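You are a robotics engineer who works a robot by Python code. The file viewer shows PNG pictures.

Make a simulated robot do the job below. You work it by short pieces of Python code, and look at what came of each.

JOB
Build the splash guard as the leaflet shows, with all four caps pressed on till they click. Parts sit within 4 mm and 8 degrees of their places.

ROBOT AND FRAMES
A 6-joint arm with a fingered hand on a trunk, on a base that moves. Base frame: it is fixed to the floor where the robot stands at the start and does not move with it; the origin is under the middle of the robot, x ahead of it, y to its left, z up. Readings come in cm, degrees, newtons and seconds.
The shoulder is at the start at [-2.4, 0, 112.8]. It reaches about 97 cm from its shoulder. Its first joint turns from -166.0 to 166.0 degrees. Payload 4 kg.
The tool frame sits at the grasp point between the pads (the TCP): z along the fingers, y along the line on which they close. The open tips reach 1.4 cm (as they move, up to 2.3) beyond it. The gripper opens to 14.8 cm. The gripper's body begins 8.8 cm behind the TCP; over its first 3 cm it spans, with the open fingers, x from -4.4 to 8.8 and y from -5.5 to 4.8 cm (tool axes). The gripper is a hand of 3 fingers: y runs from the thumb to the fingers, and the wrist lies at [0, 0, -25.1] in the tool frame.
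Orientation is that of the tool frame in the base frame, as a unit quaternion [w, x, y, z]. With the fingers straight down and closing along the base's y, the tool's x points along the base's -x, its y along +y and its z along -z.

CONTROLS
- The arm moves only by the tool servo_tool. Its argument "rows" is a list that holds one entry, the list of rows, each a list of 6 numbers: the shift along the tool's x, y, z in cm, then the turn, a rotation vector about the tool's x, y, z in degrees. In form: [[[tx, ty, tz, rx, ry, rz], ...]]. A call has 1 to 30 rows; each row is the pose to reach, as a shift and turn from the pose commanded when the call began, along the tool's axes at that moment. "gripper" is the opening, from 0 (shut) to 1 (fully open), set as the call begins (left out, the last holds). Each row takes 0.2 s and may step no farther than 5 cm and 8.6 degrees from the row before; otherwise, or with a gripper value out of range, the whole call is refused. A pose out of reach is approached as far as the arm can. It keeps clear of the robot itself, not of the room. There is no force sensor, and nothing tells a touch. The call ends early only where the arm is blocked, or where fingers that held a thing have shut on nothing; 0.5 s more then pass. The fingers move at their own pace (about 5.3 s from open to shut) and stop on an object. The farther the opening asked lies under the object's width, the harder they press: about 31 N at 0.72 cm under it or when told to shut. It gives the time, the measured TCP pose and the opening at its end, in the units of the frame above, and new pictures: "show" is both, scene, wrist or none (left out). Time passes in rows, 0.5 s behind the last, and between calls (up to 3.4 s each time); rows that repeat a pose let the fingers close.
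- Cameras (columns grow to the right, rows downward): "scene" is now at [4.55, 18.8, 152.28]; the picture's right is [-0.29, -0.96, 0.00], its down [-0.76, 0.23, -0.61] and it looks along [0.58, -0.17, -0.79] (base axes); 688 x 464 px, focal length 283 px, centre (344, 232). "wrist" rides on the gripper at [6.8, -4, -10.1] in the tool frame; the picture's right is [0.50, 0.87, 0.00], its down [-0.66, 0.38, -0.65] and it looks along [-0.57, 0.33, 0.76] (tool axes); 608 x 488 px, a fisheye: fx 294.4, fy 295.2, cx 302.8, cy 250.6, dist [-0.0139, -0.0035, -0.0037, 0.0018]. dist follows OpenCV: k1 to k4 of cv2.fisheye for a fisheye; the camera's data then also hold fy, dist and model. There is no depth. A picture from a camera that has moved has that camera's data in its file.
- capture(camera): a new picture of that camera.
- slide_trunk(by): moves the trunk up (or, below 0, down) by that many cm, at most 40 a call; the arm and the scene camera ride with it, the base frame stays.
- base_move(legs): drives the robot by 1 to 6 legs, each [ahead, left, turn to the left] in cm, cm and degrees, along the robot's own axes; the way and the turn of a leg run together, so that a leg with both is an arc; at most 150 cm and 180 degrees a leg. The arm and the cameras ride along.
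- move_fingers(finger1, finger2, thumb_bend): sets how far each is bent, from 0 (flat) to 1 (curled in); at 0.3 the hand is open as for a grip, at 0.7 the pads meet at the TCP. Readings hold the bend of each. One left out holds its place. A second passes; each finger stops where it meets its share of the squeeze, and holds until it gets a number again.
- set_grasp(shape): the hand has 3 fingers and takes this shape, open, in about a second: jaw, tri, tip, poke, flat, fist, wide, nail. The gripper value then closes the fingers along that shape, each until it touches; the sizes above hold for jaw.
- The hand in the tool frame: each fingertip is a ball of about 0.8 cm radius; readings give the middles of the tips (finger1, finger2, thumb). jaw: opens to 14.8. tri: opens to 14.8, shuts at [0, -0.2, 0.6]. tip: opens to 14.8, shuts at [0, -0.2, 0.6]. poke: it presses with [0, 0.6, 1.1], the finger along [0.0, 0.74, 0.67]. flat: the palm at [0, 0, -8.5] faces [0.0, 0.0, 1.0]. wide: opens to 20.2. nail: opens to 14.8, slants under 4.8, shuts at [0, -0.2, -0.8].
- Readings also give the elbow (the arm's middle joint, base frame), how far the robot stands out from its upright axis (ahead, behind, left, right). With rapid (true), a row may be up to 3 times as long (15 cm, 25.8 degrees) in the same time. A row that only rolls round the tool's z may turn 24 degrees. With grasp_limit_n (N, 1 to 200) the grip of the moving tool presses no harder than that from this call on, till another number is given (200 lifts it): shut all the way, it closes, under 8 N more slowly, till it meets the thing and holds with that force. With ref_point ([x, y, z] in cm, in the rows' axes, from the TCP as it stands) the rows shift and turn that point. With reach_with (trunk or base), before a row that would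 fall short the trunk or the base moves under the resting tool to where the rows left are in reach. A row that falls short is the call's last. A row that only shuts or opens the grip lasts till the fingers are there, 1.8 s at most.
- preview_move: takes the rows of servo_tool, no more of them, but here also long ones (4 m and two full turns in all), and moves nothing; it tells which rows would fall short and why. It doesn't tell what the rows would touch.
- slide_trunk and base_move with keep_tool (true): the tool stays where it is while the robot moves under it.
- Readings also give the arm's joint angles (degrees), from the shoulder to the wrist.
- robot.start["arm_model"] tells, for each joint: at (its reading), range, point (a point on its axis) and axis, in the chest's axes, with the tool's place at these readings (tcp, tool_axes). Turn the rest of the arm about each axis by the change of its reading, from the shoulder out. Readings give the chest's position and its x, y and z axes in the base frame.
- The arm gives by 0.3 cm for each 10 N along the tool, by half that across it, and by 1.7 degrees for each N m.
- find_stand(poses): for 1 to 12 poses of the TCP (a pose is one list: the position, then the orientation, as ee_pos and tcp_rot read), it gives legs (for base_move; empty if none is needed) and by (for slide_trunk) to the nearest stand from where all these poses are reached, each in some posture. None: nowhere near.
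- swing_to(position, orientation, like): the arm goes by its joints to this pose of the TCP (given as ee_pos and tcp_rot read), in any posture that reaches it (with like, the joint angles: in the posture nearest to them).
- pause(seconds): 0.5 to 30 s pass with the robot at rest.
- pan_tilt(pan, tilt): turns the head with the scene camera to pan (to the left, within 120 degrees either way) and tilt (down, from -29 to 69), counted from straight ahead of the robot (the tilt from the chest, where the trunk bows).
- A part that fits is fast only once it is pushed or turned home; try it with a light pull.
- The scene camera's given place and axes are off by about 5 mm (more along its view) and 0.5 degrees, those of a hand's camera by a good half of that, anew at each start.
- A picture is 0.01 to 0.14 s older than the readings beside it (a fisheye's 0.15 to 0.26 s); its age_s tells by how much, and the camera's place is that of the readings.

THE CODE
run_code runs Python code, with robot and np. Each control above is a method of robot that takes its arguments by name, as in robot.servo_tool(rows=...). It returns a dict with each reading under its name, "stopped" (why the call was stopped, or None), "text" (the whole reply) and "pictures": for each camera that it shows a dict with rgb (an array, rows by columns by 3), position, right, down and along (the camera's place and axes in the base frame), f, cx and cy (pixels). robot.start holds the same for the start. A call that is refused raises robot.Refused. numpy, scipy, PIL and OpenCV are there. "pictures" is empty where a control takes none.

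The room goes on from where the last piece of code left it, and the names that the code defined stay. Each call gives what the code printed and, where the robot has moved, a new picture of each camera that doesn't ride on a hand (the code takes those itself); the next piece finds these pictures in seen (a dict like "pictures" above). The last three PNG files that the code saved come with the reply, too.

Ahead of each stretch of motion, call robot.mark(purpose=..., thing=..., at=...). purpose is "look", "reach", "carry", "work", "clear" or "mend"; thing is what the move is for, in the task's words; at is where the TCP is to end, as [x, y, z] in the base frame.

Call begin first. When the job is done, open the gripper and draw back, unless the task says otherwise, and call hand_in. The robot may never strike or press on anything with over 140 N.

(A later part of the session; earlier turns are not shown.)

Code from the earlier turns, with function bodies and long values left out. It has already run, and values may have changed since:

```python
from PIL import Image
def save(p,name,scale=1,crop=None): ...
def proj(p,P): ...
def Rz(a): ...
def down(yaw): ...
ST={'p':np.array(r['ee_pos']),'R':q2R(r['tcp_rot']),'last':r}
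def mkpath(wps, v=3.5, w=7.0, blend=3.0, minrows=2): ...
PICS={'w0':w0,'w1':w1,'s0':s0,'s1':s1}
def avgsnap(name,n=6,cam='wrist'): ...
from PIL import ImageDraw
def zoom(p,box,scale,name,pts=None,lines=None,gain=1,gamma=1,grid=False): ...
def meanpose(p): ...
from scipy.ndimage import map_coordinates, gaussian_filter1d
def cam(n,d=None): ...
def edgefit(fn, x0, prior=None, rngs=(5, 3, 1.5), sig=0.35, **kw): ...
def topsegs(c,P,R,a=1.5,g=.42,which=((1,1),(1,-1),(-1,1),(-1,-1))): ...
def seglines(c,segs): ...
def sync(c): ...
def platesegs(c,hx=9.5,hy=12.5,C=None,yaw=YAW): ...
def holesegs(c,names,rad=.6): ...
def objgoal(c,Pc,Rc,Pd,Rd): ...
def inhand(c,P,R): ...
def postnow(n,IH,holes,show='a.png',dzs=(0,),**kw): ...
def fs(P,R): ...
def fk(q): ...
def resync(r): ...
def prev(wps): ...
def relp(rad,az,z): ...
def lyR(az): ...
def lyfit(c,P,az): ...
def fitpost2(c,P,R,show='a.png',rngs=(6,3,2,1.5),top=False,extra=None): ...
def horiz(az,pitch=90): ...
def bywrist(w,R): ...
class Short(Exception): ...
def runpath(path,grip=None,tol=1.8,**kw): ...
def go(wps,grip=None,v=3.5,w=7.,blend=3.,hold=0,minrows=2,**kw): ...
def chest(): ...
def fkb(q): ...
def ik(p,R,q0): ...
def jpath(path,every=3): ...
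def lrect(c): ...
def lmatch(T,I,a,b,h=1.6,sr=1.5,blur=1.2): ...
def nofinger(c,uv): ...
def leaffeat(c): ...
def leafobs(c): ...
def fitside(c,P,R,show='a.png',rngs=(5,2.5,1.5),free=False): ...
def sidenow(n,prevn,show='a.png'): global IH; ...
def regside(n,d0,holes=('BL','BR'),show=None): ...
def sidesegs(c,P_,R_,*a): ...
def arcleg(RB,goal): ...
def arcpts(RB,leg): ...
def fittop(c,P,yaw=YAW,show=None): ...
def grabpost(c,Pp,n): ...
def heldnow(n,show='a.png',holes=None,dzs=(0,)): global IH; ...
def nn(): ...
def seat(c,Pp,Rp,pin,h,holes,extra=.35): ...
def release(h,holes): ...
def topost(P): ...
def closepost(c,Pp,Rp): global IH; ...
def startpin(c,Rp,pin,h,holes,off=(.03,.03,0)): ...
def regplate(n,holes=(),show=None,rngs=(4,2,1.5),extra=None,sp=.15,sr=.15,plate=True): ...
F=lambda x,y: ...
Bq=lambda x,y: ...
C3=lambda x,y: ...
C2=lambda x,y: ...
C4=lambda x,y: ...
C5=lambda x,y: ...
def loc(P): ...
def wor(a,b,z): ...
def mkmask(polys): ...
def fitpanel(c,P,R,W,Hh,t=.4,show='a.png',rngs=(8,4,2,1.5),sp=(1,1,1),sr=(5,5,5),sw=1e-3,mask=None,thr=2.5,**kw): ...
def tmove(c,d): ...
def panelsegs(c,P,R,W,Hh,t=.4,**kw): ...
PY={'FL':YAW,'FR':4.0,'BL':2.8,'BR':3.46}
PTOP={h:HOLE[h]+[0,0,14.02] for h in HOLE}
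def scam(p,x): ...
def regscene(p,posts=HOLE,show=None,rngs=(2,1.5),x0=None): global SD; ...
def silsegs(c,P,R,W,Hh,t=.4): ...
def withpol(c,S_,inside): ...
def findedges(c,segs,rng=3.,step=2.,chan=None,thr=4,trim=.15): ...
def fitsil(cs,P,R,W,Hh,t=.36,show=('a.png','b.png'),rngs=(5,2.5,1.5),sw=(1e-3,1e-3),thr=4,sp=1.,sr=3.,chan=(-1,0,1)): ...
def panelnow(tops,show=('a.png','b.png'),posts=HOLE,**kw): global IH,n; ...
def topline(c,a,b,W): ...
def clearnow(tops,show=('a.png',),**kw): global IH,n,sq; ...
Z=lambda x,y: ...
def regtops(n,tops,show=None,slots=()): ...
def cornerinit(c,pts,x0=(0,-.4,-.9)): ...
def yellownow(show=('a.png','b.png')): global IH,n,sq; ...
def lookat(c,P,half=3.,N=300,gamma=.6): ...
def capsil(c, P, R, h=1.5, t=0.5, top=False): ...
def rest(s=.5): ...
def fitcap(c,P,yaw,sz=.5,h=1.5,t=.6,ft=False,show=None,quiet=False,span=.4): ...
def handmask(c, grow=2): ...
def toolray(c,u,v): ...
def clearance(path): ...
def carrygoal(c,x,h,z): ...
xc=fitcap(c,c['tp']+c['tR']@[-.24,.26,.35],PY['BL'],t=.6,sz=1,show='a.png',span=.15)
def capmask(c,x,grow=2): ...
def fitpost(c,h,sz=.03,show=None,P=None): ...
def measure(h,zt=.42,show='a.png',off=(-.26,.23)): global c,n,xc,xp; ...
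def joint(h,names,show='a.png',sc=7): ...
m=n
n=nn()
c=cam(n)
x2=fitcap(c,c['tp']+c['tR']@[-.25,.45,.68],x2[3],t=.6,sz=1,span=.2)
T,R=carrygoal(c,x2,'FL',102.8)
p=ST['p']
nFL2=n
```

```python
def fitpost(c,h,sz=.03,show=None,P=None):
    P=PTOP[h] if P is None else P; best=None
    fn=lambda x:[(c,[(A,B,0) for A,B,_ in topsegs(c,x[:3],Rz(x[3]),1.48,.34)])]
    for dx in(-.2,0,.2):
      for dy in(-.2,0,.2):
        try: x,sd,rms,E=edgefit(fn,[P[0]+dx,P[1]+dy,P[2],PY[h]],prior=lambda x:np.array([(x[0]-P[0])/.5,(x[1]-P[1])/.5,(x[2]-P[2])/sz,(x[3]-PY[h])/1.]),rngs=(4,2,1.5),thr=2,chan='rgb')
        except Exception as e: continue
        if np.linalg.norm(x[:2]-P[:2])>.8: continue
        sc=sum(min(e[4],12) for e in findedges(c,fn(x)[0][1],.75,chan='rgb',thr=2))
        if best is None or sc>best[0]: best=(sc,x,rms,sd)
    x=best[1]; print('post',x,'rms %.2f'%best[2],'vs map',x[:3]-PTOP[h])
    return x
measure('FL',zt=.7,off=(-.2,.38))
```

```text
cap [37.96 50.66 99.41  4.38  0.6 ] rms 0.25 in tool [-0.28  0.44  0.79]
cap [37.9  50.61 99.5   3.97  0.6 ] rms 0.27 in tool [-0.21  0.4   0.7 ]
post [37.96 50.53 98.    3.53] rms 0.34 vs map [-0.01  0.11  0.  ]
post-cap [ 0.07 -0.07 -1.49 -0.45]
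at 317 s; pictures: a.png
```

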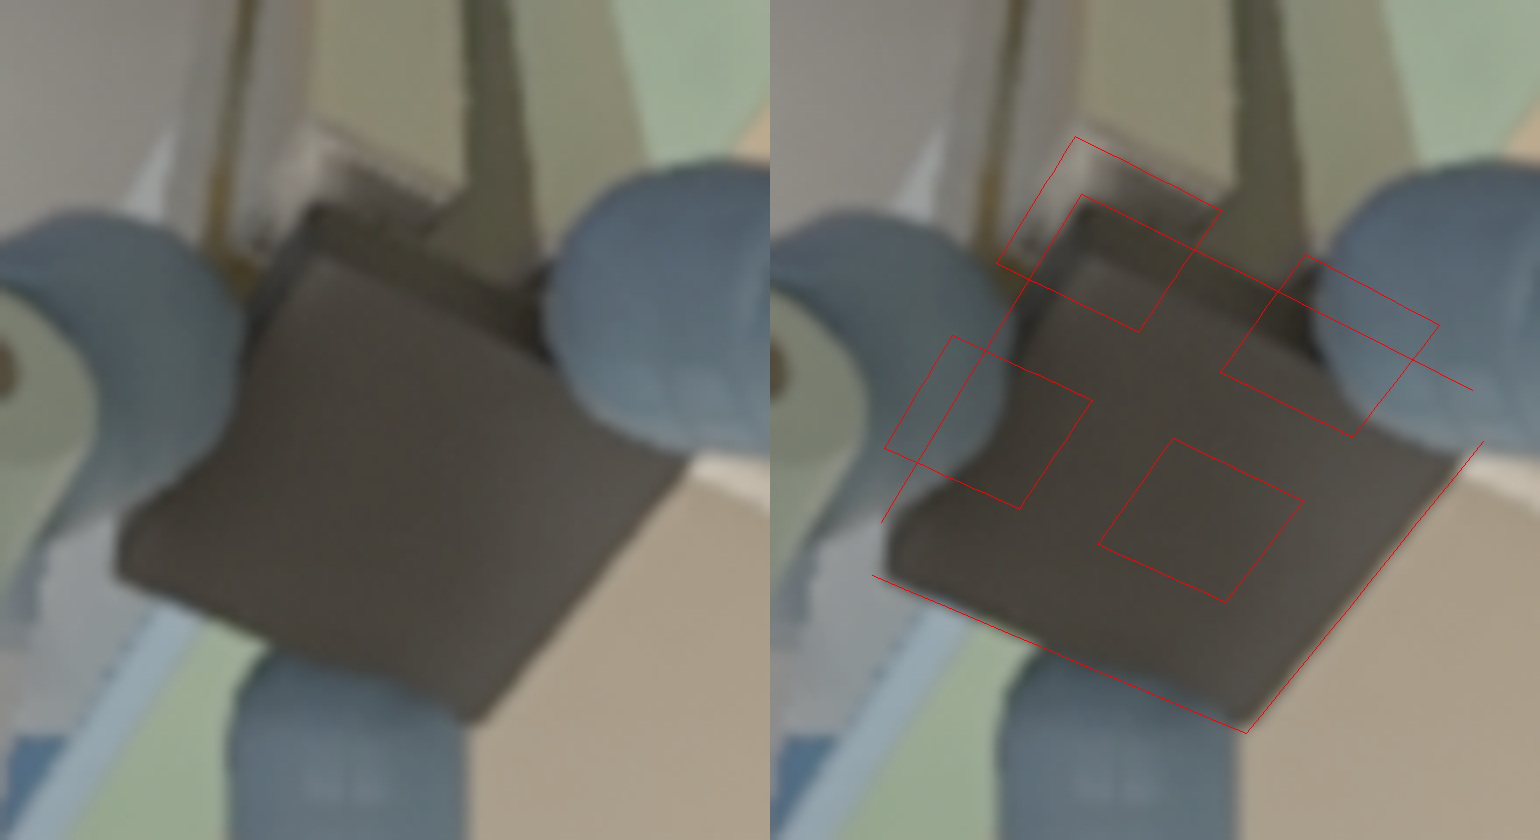

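```python
p=ST['p']; r=go([(p+[0,-.1,-.2],None),(p+[0,-.12,-1.0],None)],v=.3); rest()
def state(h,off,prev=None,scene=None):
    global n,c,xc
    n=nn(); avgsnap(n,8); c=regplate(n,plate=False); c['mask']=handmask(c)
    xc=fitcap(c,c['tp']+c['tR']@off,PY[h],sz=1,span=.2); print('cap-map',xc[:3]-PTOP[h])
    joint(h,([prev] if prev else [])+[n]); avgsnap('s'+n,10,'scene'); return n
nFL3=state('FL',[-.25,.4,.7],nFL2)
```

```text
t 317.9 ee [37.84, 50.22, 99.46] err [0.13 0.15 0.16] roterr [ 0.12 -0.11 -0.09] grip 2.69 tips [[2.14, 0.97, 0.61], [-1.98, 1.03, 0.47], [-0.08, -1.79, 0.5]] stopped None
t 318.4 ee [37.84, 50.21, 99.45] err [0.13 0.14 0.15] roterr [ 0.12 -0.11 -0.09] grip 2.7 tips [[2.14, 0.97, 0.61], [-1.98, 1.03, 0.47], [-0.08, -1.79, 0.5]] stopped None
reg [ 0.09  0.01 -0.08 -0.1   0.05 -0.01] leaf 16 rms 0.00 tcp [37.88 50.19 99.38]
cap [38.02 50.57 98.77  4.14  0.6 ] rms 0.30 in tool [-0.16  0.37  0.61]
cap-map [0.05 0.15 0.77]
at 318 s; pictures: scene, a.png
```

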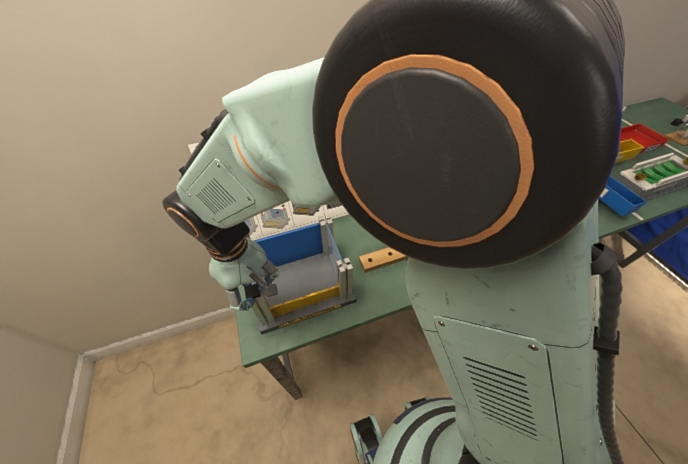

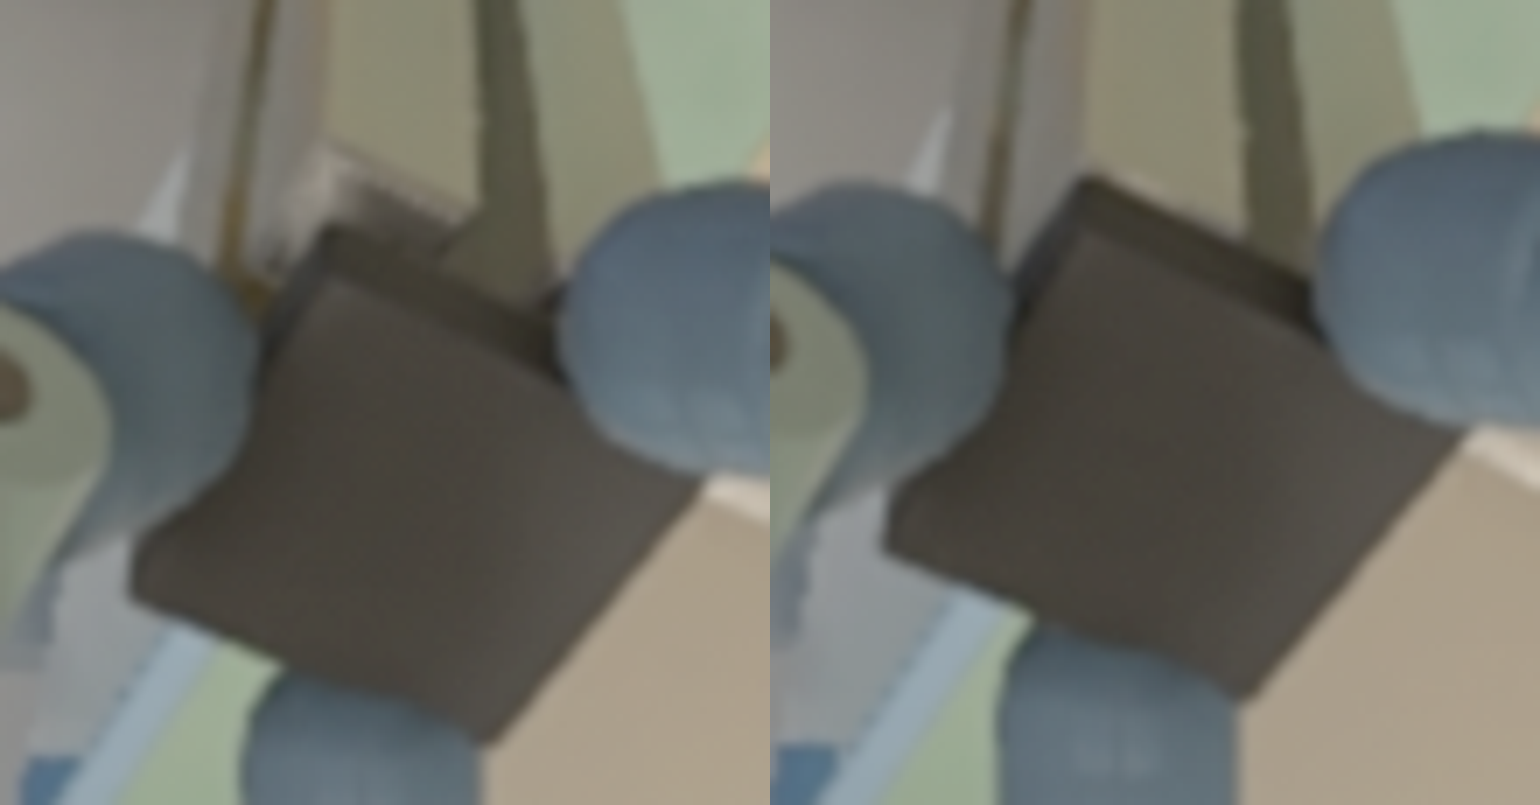

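```python
Pc=ST['p']+c['tR']@[-.05,.3,0]
robot.mark(purpose="work",thing="second cap",at=[float(Pc[0]),float(Pc[1]),100.])
r=go([(ST['p'],None)],grip=4.4/14.8,minrows=1)
r=go([(ST['p']+[0,0,1.6],None),(np.r_[Pc[:2],101.6],None)],v=.8,blend=.3); rest()
nFL4=state('FL',[-.1,.1,2.8])
r=go([(ST['p'],None)],grip=0,minrows=1,grasp_limit_n=200)
for z in (100.6,100.2,99.8):
    r=go([(np.r_[Pc[:2],z],None)],v=.5,minrows=1)
rest(); n=nn(); avgsnap(n,6); joint('FL',[nFL4,n]); nFL5=n
```

```text
t 319.4 ee [37.91, 50.18, 99.39] err [0.2  0.11 0.09] roterr [ 0.   -0.11 -0.09] grip 4.6 tips [[2.77, 1.59, 0.63], [-2.74, 1.44, 0.57], [0.04, -3.06, 0.65]] stopped None
t 320.7 ee [37.73, 50.28, 101.65] err [-0.02 -0.09  0.05] roterr [ 0.   -0.11 -0.09] grip 4.48 tips [[2.59, 1.47, 0.59], [-2.63, 1.53, 0.46], [0.04, -3.06, 0.65]] stopped None
t 321.2 ee [37.73, 50.27, 101.63] err [-0.02 -0.1   0.03] roterr [ 0.   -0.11 -0.09] grip 4.48 tips [[2.59, 1.47, 0.59], [-2.63, 1.53, 0.46], [0.04, -3.06, 0.65]] stopped None
reg [ 0.05  0.06 -0.07  0.    0.05  0.01] leaf 14 rms 0.00 tcp [ 37.77  50.39 101.56]
cap [38.04 50.61 98.64  3.96  0.6 ] rms 0.31 in tool [-0.28  0.21  2.92]
cap-map [0.07 0.19 0.64]
t 323.3 ee [37.73, 50.27, 101.63] err [-0.02 -0.1   0.03] roterr [ 0.   -0.11 -0.09] grip 0.0 tips [[0.67, 0.38, 0.81], [-0.83, 0.53, 0.72], [0.03, -0.51, 0.68]] stopped None
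t 324.8 ee [37.85, 50.45, 100.89] err [0.1  0.08 0.29] roterr [ 0.    0.   -0.09] grip 0.0 tips [[0.57, 0.4, 0.72], [-0.79, 0.41, 0.64], [-0.02, -0.59, 0.58]] stopped None
t 325.5 ee [37.7, 50.41, 100.66] err [-0.05  0.04  0.46] roterr [0.11 0.   0.02] grip 0.0 tips [[0.56, 0.42, 0.49], [-0.62, 0.31, 0.51], [-0.04, -0.44, 0.49]] stopped None
t 326.2 ee [37.66, 50.39, 100.62] err [-0.09  0.02  0.82] roterr [0.11 0.   0.02] grip 0.0 tips [[0.38, 0.44, 0.52], [-0.62, 0.36, 0.49], [0.01, -0.45, 0.5]] stopped None
t 326.7 ee [37.66, 50.39, 100.62] err [-0.09  0.02  0.82] roterr [0.11 0.   0.02] grip 0.0 tips [[0.38, 0.44, 0.52], [-0.62, 0.36, 0.49], [0.01, -0.45, 0.5]] stopped None
at 327 s; pictures: scene, a.png
```

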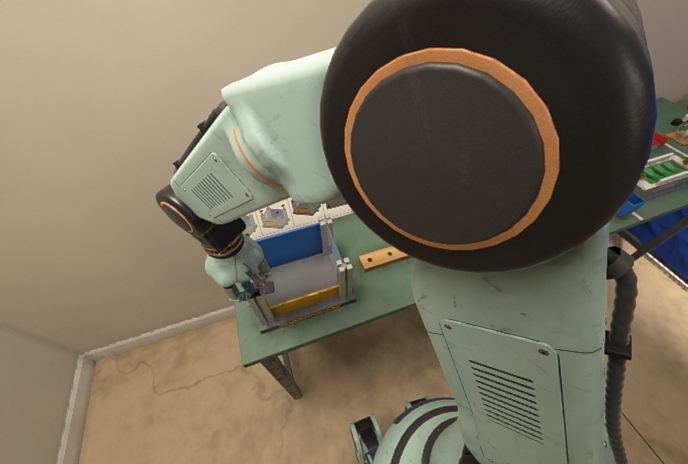

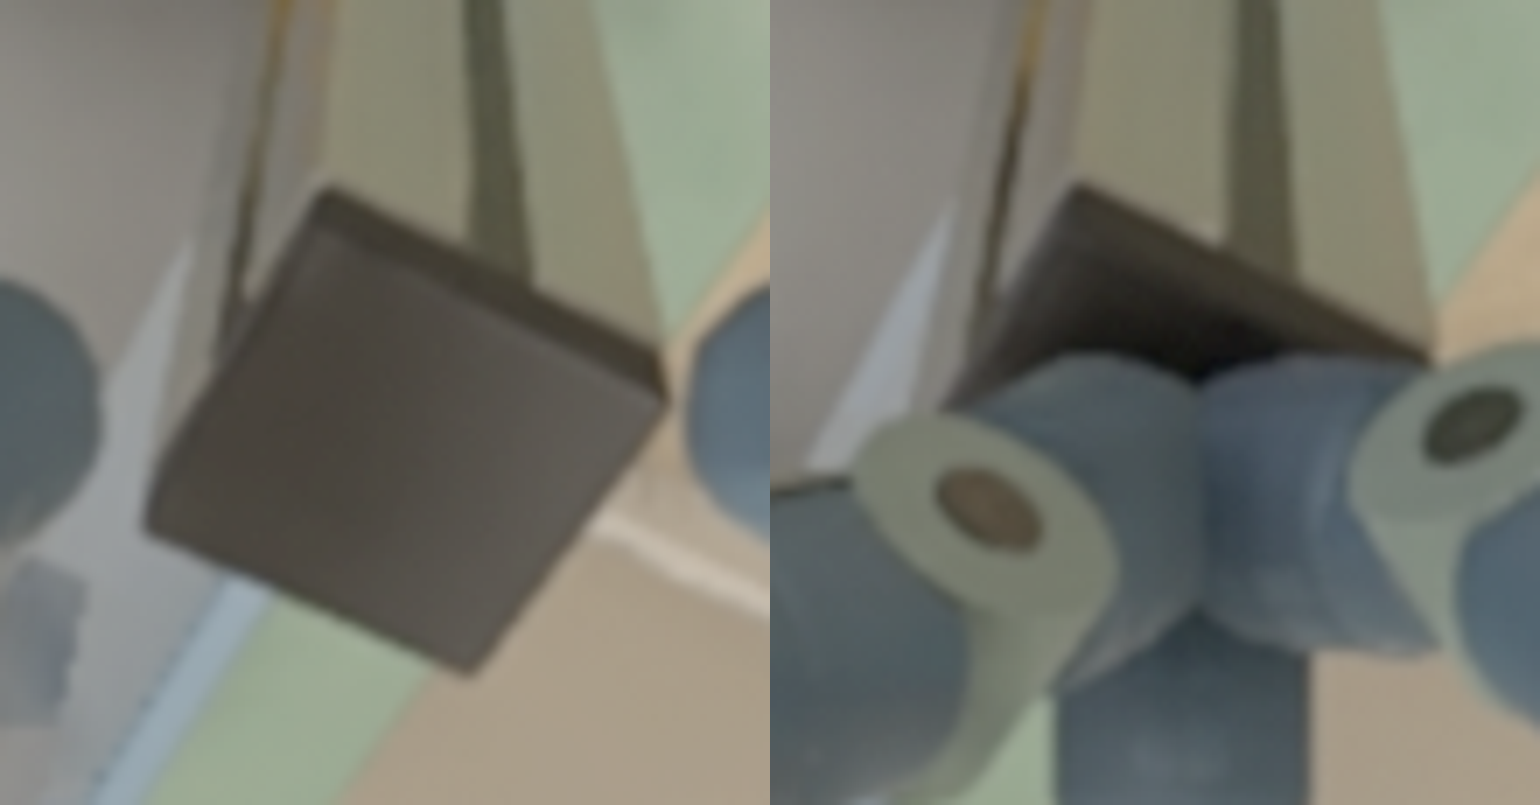

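```python
for z in (99.2,98.6):
    r=go([(np.r_[Pc[:2],z],None)],v=.4,minrows=2,tol=2.6)
n=nn(); avgsnap(n,6); joint('FL',[nFL5,n]); nFL6=n
Image.fromarray(np.hstack([lookat(cam(m),PTOP['BL']+[0,0,.3],half=2.5,N=750,gamma=.8) for m in(nFL3,nFL5)])).save('b.png')
```

```text
t 327.6 ee [37.65, 50.42, 100.61] err [-0.1   0.05  1.41] roterr [ 0.12 -0.11 -0.09] grip 0.0 tips [[0.38, 0.44, 0.52], [-0.62, 0.36, 0.49], [0.01, -0.45, 0.5]] stopped None
t 328.4 ee [37.62, 50.44, 100.59] err [-0.13  0.07  1.99] roterr [ 0.24 -0.22 -0.09] grip 0.0 tips [[0.38, 0.44, 0.52], [-0.62, 0.36, 0.49], [0.01, -0.45, 0.5]] stopped None
at 328 s; pictures: scene, a.png, b.png
```

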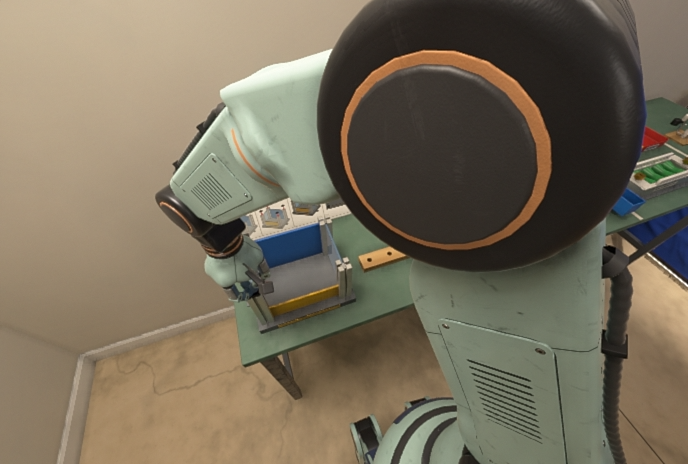

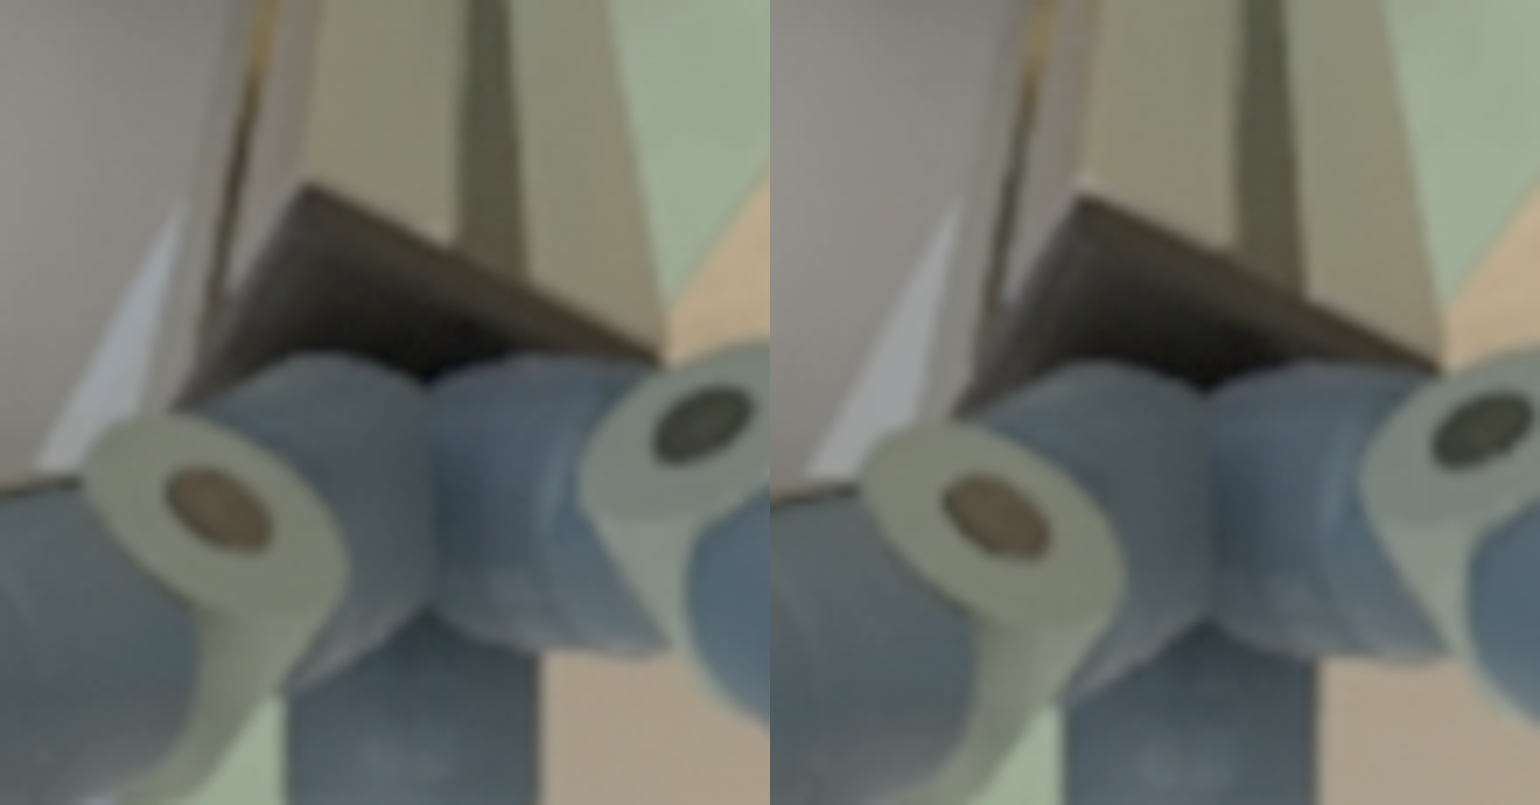

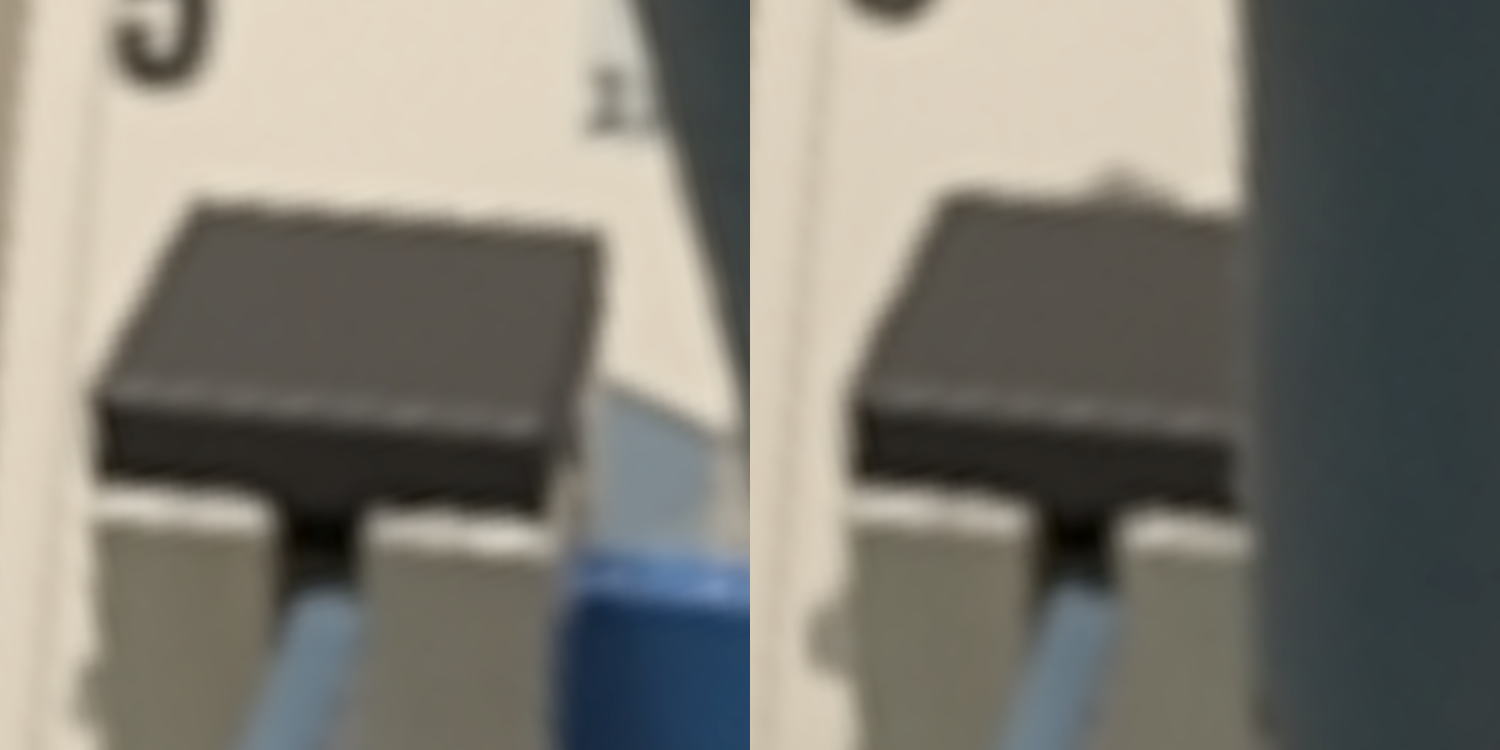

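```python
ims=[]
for m in ['w3','w159']:
    cc=cam(m); row=[]
    for tp in cc['rd']['fingertips']:
        P=cc['tp']+cc['tR']@np.array(tp); d=P-cc['position']; d/=np.linalg.norm(d); e1=np.cross(d,[0,0,1.]); e1/=np.linalg.norm(e1); e2=np.cross(d,e1)
        u=np.ravel(proj(cc,P)).astype(int); a=np.linspace(0,2*np.pi,50)
        row.append(np.array(zoom(cc,(u[0]-35,u[1]-35,u[0]+35,u[1]+35),7,None,lines=[proj(cc,P+.8*(np.cos(a)[:,None]*e1+np.sin(a)[:,None]*e2))],gamma=.7)))
    ims.append(np.hstack(row)); print(cc['rd']['fingertips'])
Image.fromarray(np.vstack(ims)).save('a.png')
```

```text
[[3.54, 2.06, 0.53], [-3.63, 2.06, 0.56], [0.01, -4.25, 0.63]]
[[2.8, 1.57, 0.69], [-2.68, 1.54, 0.59], [0.0, -3.18, 0.55]]
at 328 s; pictures: a.png
```

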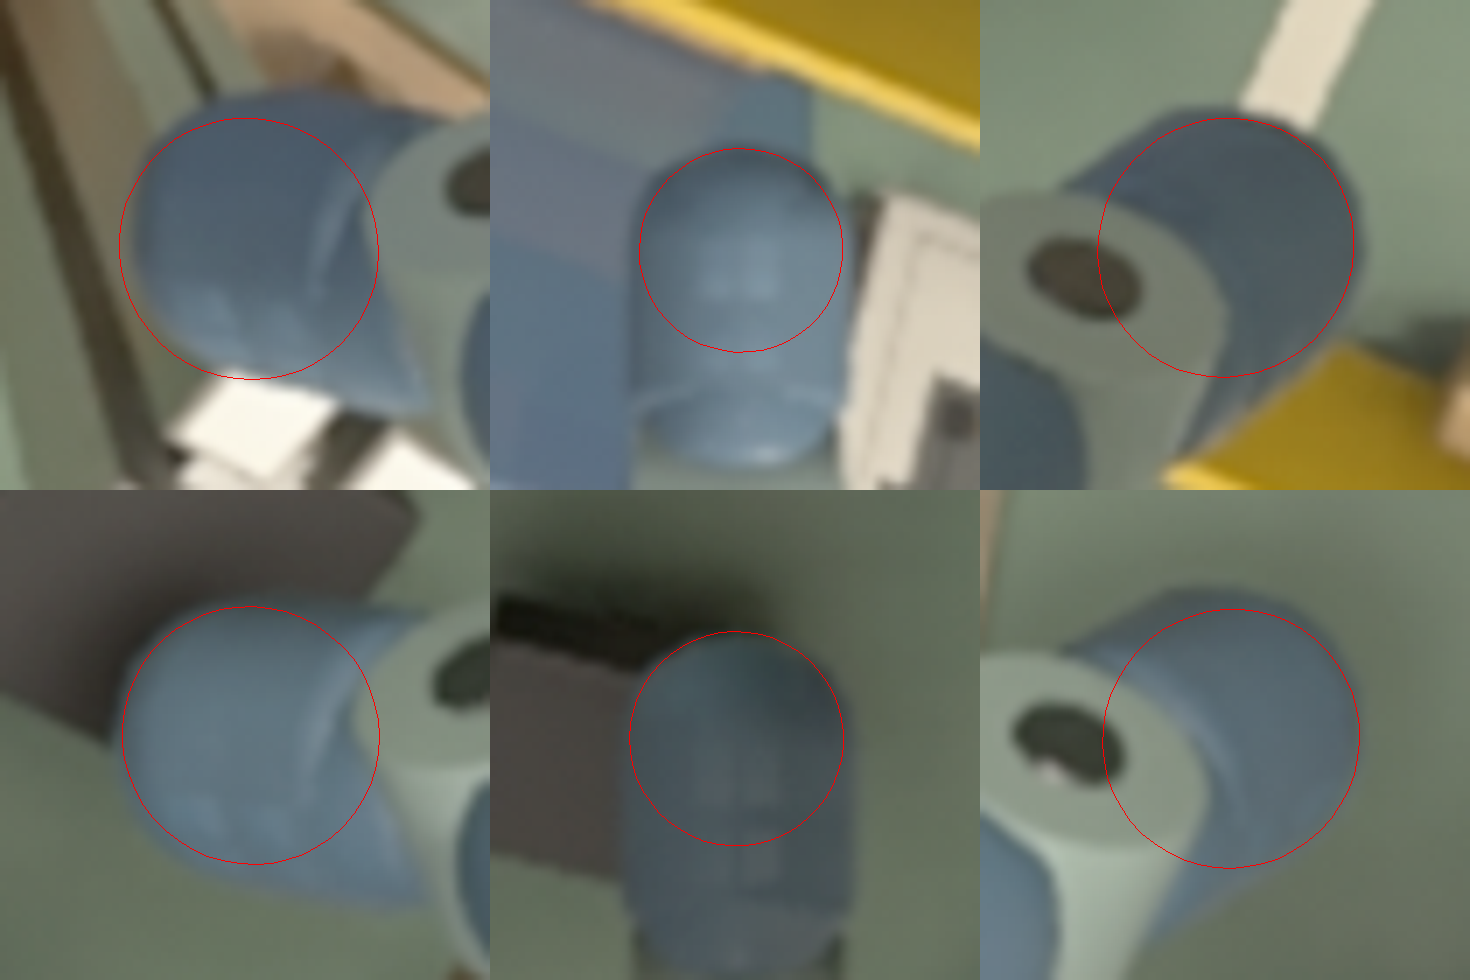

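```python
def profile(c,P,yaw,nrm,ts,zs):
    R=Rz(yaw); nrm=np.array([*nrm,0.]); t=np.array([-nrm[1],nrm[0],0]); a=c['rgb'].astype(float).mean(2)
    pts=np.array([[P+R@(1.5*nrm+s*t)+[0,0,z] for s in ts] for z in zs]); uv=proj(c,pts.reshape(-1,3))-.5
    return map_coordinates(a,[uv[:,1],uv[:,0]],order=3).reshape(len(zs),len(ts)).mean(1)
def plot(curves,zs,name):
    W,H=1400,700; im=Image.new('RGB',(W,H),'white'); d=ImageDraw.Draw(im); X=lambda z:(z-zs[0])/(zs[-1]-zs[0])*W
    for z in np.arange(np.ceil(zs[0]*10)/10,zs[-1],.1): d.line([(X(z),0),(X(z),H)],fill=(225,225,225)); d.text((X(z)+1,H-12),'%.1f'%z,fill='black')
    for k,(y,col) in enumerate(zip(curves,['red','orange','blue','cyan','green','lime','purple','black'])): d.line([(X(z),H-v*H/255) for z,v in zip(zs,y)],fill=col,width=2)
    im.save(name)
zs=np.linspace(-1.2,2.8,400); cur=[]
for m in (nFL2,nFL3):
    cc=regplate(m,plate=False)
    cur+=[profile(cc,PTOP['BL'],3,(-1,0),np.linspace(.55,1.15,9),zs),profile(cc,PTOP['BL'],3,(-1,0),-np.linspace(.55,1.15,9),zs)]
cur+=[profile(cc,PTOP['BR'],3.5,(-1,0),-np.linspace(.6,1.1,9),zs),profile(cc,PTOP['BR'],3.5,(-1,0),np.linspace(.6,1.1,9),zs),profile(cc,PTOP['BL'],3,(-1,0),np.linspace(-.1,.1,3),zs)]
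plot(cur,zs,'a.png')
```

```text
reg [ 0.12  0.01 -0.01 -0.03  0.   -0.03] leaf 15 rms 0.00 tcp [ 37.83  50.21 100.19]
reg [ 0.09  0.01 -0.08 -0.1   0.05 -0.01] leaf 16 rms 0.00 tcp [37.88 50.19 99.38]
at 328 s; pictures: a.png
```

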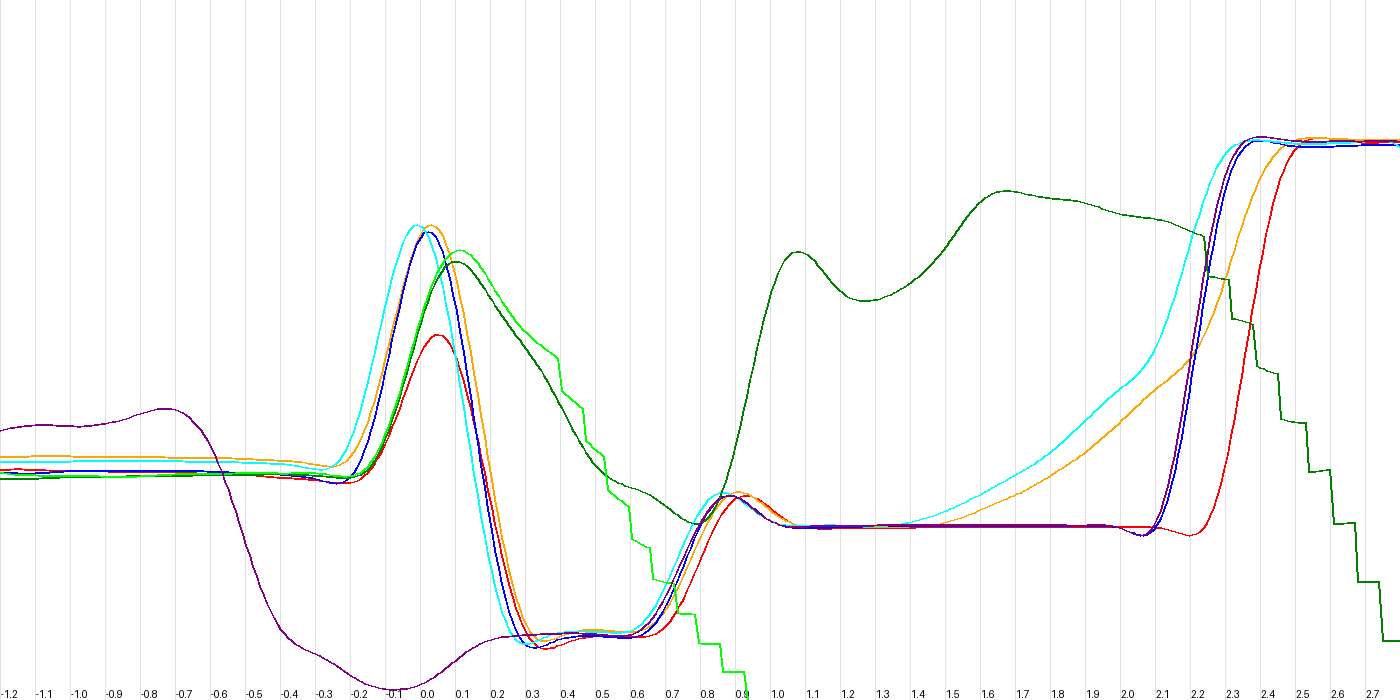

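```python
def pullcheck(h,thing,xy):
    global n,c,nG,nU
    robot.mark(purpose="work",thing=thing,at=[float(xy[0]),float(xy[1]),100.2])
    go([(np.r_[ST['p'][:2],101.3],None)],v=1.)
    go([(ST['p'],None)],grip=5./14.8,minrows=1)
    go([(np.r_[xy,100.7],None),(np.r_[xy,99.35],None)],v=.8)
    go([(ST['p'],None)],grip=0,minrows=1,grasp_limit_n=4); rest()
    nG=n=nn(); avgsnap(n,6); avgsnap('s'+n,8,'scene')
    go([(ST['p']+[0,0,.85],None)],v=.3); rest()
    nU=n=nn(); avgsnap(n,6); avgsnap('s'+n,8,'scene')
    for m in (nG,nU):
        c=cam(m); c['mask']=handmask(c); fitcap(c,c['tp']+c['tR']@[-.2,.25,.7],PY[h],sz=2,span=.2)
    Image.fromarray(np.hstack([np.array(zoom(PICS[m],(235,80,365,280),5,None,gamma=.6)) for m in (nG,nU)])).save('a.png')
    u=np.ravel(proj(PICS['s'+n],PTOP[h]-[0,0,6])).astype(int)
    Image.fromarray(np.hstack([np.array(zoom(PICS['s'+m],(u[0]-35,u[1]-42,u[0]+35,u[1]+38),10,None,gamma=.7)) for m in (nG,nU)])).save('b.png')
pullcheck('FL','second cap',np.array([37.75,50.27]))
```

```text
t 330.3 ee [37.83, 50.58, 101.42] err [0.08 0.21 0.12] roterr [-0.23 -0.12  0.02] grip 0.0 tips [[0.49, 0.53, 0.63], [-0.67, 0.41, 0.49], [0.02, -0.49, 0.48]] stopped None
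t 331.6 ee [37.82, 50.58, 101.4] err [0.07 0.21 0.1 ] roterr [-0.23 -0.12  0.02] grip 5.24 tips [[2.84, 1.66, 0.6], [-2.92, 1.71, 0.59], [0.02, -3.39, 0.64]] stopped None
t 332.7 ee [37.8, 50.3, 99.39] err [0.05 0.03 0.04] roterr [-0.23 -0.12  0.02] grip 5.13 tips [[2.83, 1.7, 0.67], [-2.81, 1.77, 0.54], [-0.02, -3.33, 0.6]] stopped None
t 334.6 ee [37.79, 50.3, 99.4] err [0.04 0.03 0.05] roterr [-0.23 -0.12  0.02] grip 2.9 tips [[2.03, 1.14, 0.58], [-2.15, 1.16, 0.62], [-0.02, -1.98, 0.57]] stopped None
t 335.1 ee [37.79, 50.31, 99.4] err [0.04 0.04 0.05] roterr [-0.23 -0.12  0.02] grip 2.89 tips [[2.03, 1.14, 0.58], [-2.15, 1.16, 0.62], [0.03, -1.94, 0.55]] stopped None
t 336.4 ee [37.86, 50.21, 100.13] err [ 0.11 -0.06 -0.07] roterr [-0.23 -0.12  0.02] grip 2.9 tips [[2.1, 1.2, 0.55], [-2.15, 1.16, 0.62], [0.03, -1.94, 0.55]] stopped None
t 336.9 ee [37.85, 50.21, 100.12] err [ 0.1  -0.06 -0.08] roterr [-0.23 -0.12  0.02] grip 2.9 tips [[2.1, 1.2, 0.55], [-2.15, 1.16, 0.62], [0.03, -1.94, 0.55]] stopped None
cap [37.99 50.64 98.94  3.81  0.6 ] rms 0.31 in tool [-0.23  0.3   0.48]
cap [37.99 50.61 99.6   3.59  0.6 ] rms 0.31 in tool [-0.24  0.31  0.52]
at 337 s; pictures: scene, a.png, b.png
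```

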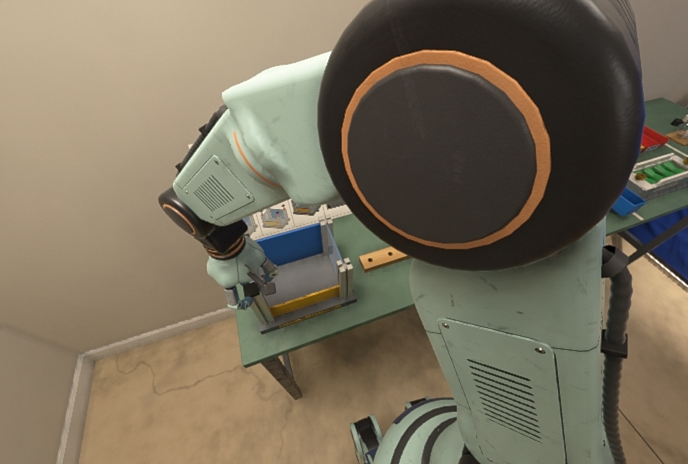

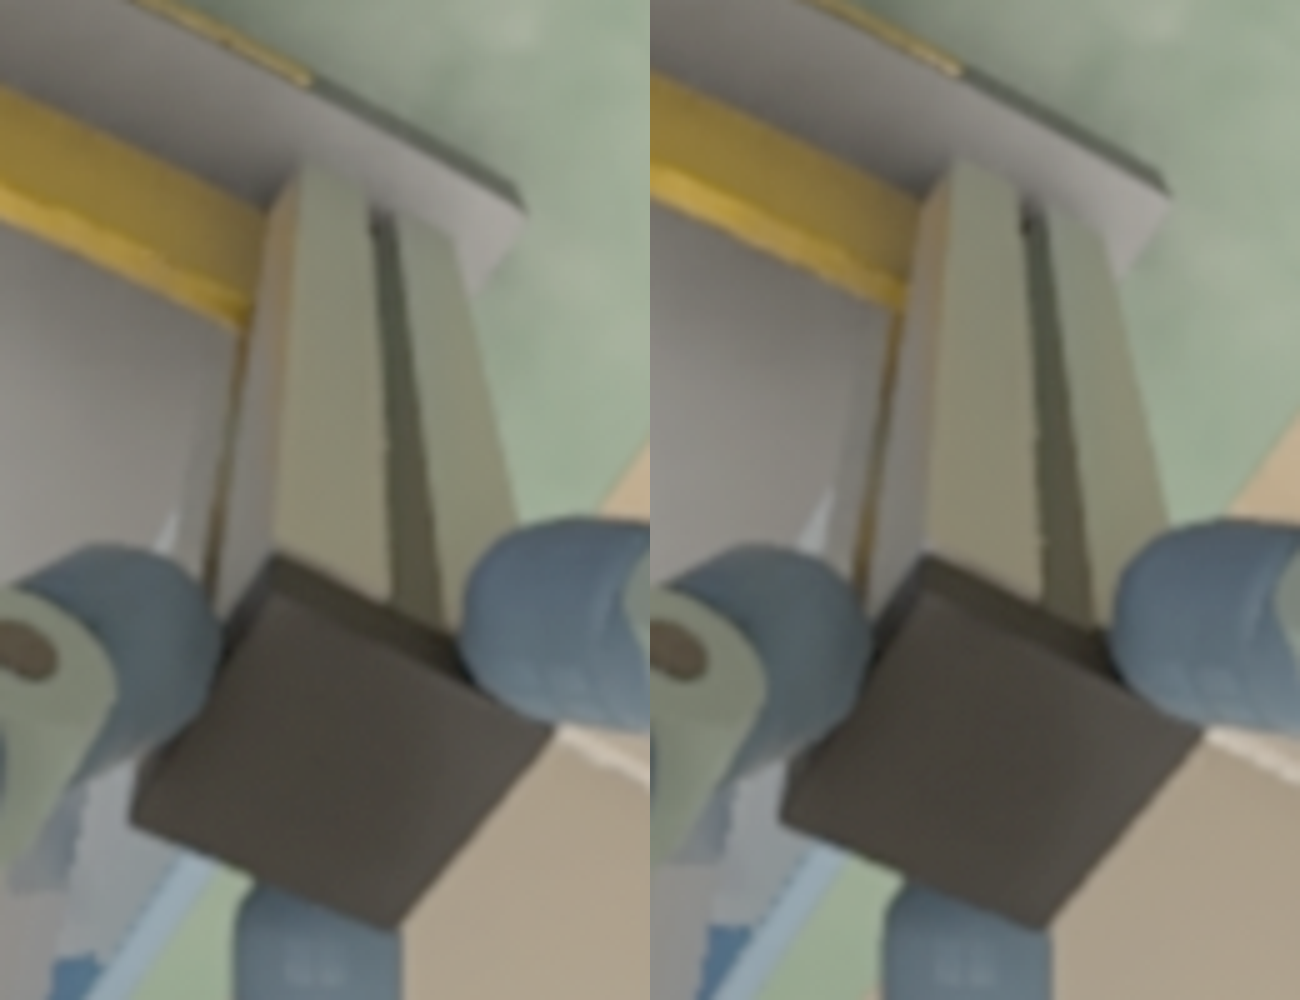

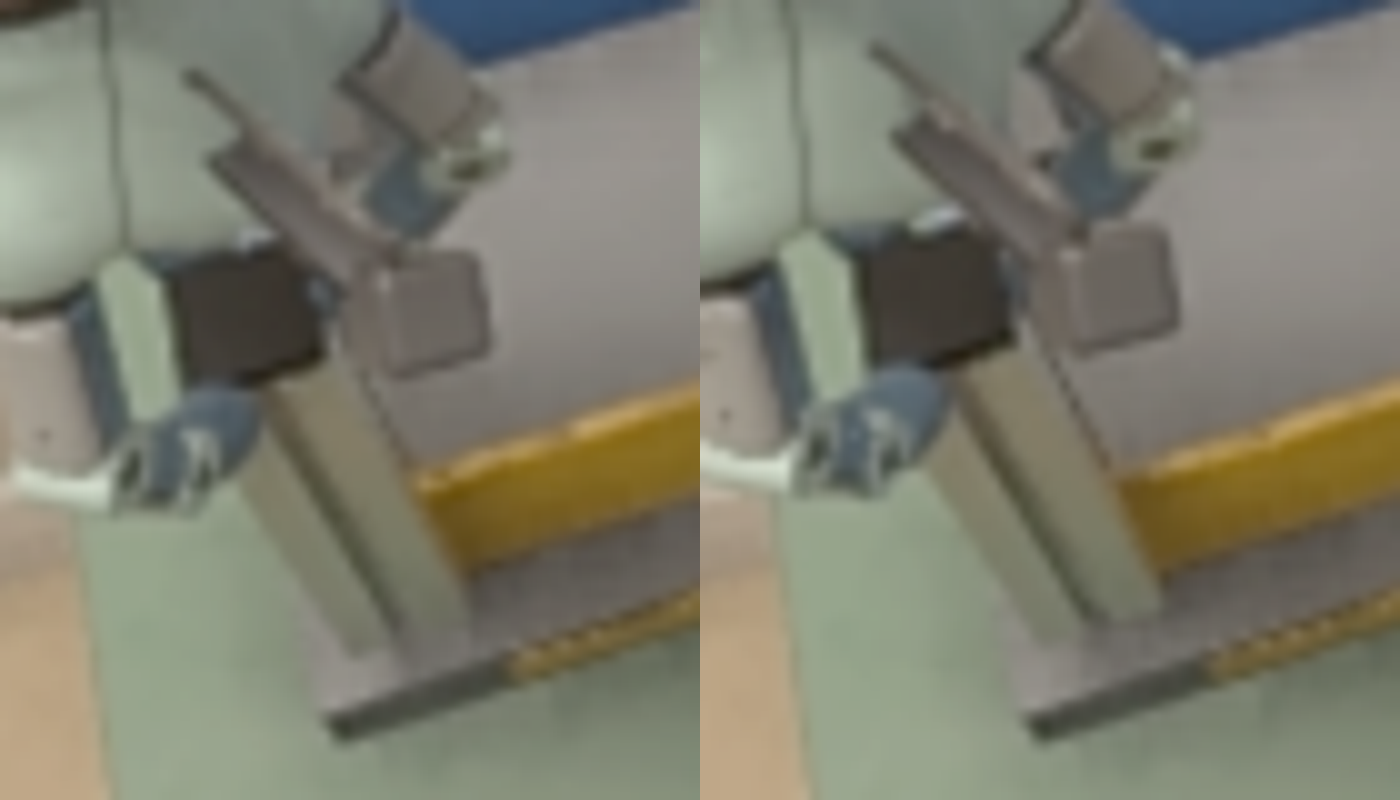

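```python
def setdown(thing):
    go([(ST['p']+[0,0,-1.15],None)],v=.4)
    robot.mark(purpose="clear",thing=thing,at=[float(ST['p'][0]),float(ST['p'][1]),103.])
    go([(ST['p'],None)],grip=4.9/14.8,minrows=1,grasp_limit_n=8)
setdown('second cap')
R3=down(10.6); T3=np.array([37.4,2.7,85.6])-R3@[-.1,.3,0]; p=ST['p']
robot.mark(purpose="reach",thing="third cap",at=[float(T3[0]),float(T3[1]),83.6])
path=mkpath([((p[0],p[1],103),None),((38,17,103),R3),((T3[0],T3[1],92),R3),(T3,R3)],blend=4.); print(clearance(path)); print([q.round(1) for q,_ in path[:3]])
r=runpath(path); rest()
n=nn(); avgsnap(n,8); c=cam(n); c['mask']=handmask(c); save(c,'b.png',2)
x3=fitcap(c,(37.4,2.7,83.05),10.6,sz=1)
avgsnap('s'+n,12,'scene'); zoom(PICS['s'+n],(225,205,375,340),7,'a.png')
```

```text
t 338.4 ee [37.85, 50.26, 99.43] err [ 0.1  -0.01  0.38] roterr [-0.11 -0.23  0.02] grip 2.75 tips [[2.13, 1.07, 0.59], [-2.17, 1.24, 0.66], [0.03, -1.94, 0.55]] stopped None
t 339.4 ee [37.8, 50.3, 99.06] err [0.05 0.03 0.01] roterr [-0.23 -0.12  0.02] grip 4.96 tips [[2.91, 1.63, 0.63], [-2.86, 1.61, 0.57], [-0.01, -3.19, 0.66]] stopped None
[6.8 8.6 8.6 9.  8.1 8.1 8.7 8.3 8.3 9.  9.  9.  9.  9.  9.  9.  9.  9.  9. ]
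[array([ 37.8,  50.3, 100.8]), array([ 37.8,  48.9, 102.9]), array([ 37.8,  45.5, 103. ])]
t 343.7 ee [37.36, 2.47, 85.39] err [ 0.    0.08 -0.21] roterr [0.23 0.02 0.07] grip 4.97 tips [[2.91, 1.63, 0.63], [-2.86, 1.61, 0.57], [-0.04, -3.19, 0.55]] stopped None
t 344.2 ee [37.36, 2.44, 85.38] err [ 0.    0.05 -0.22] roterr [0.23 0.02 0.07] grip 4.97 tips [[2.91, 1.63, 0.63], [-2.86, 1.61, 0.57], [-0.04, -3.19, 0.55]] stopped None
cap [37.52  3.02 83.   10.3   0.6 ] rms 0.30 in tool [-0.21  0.54  2.4 ]
at 344 s; pictures: scene, b.png, a.png
```

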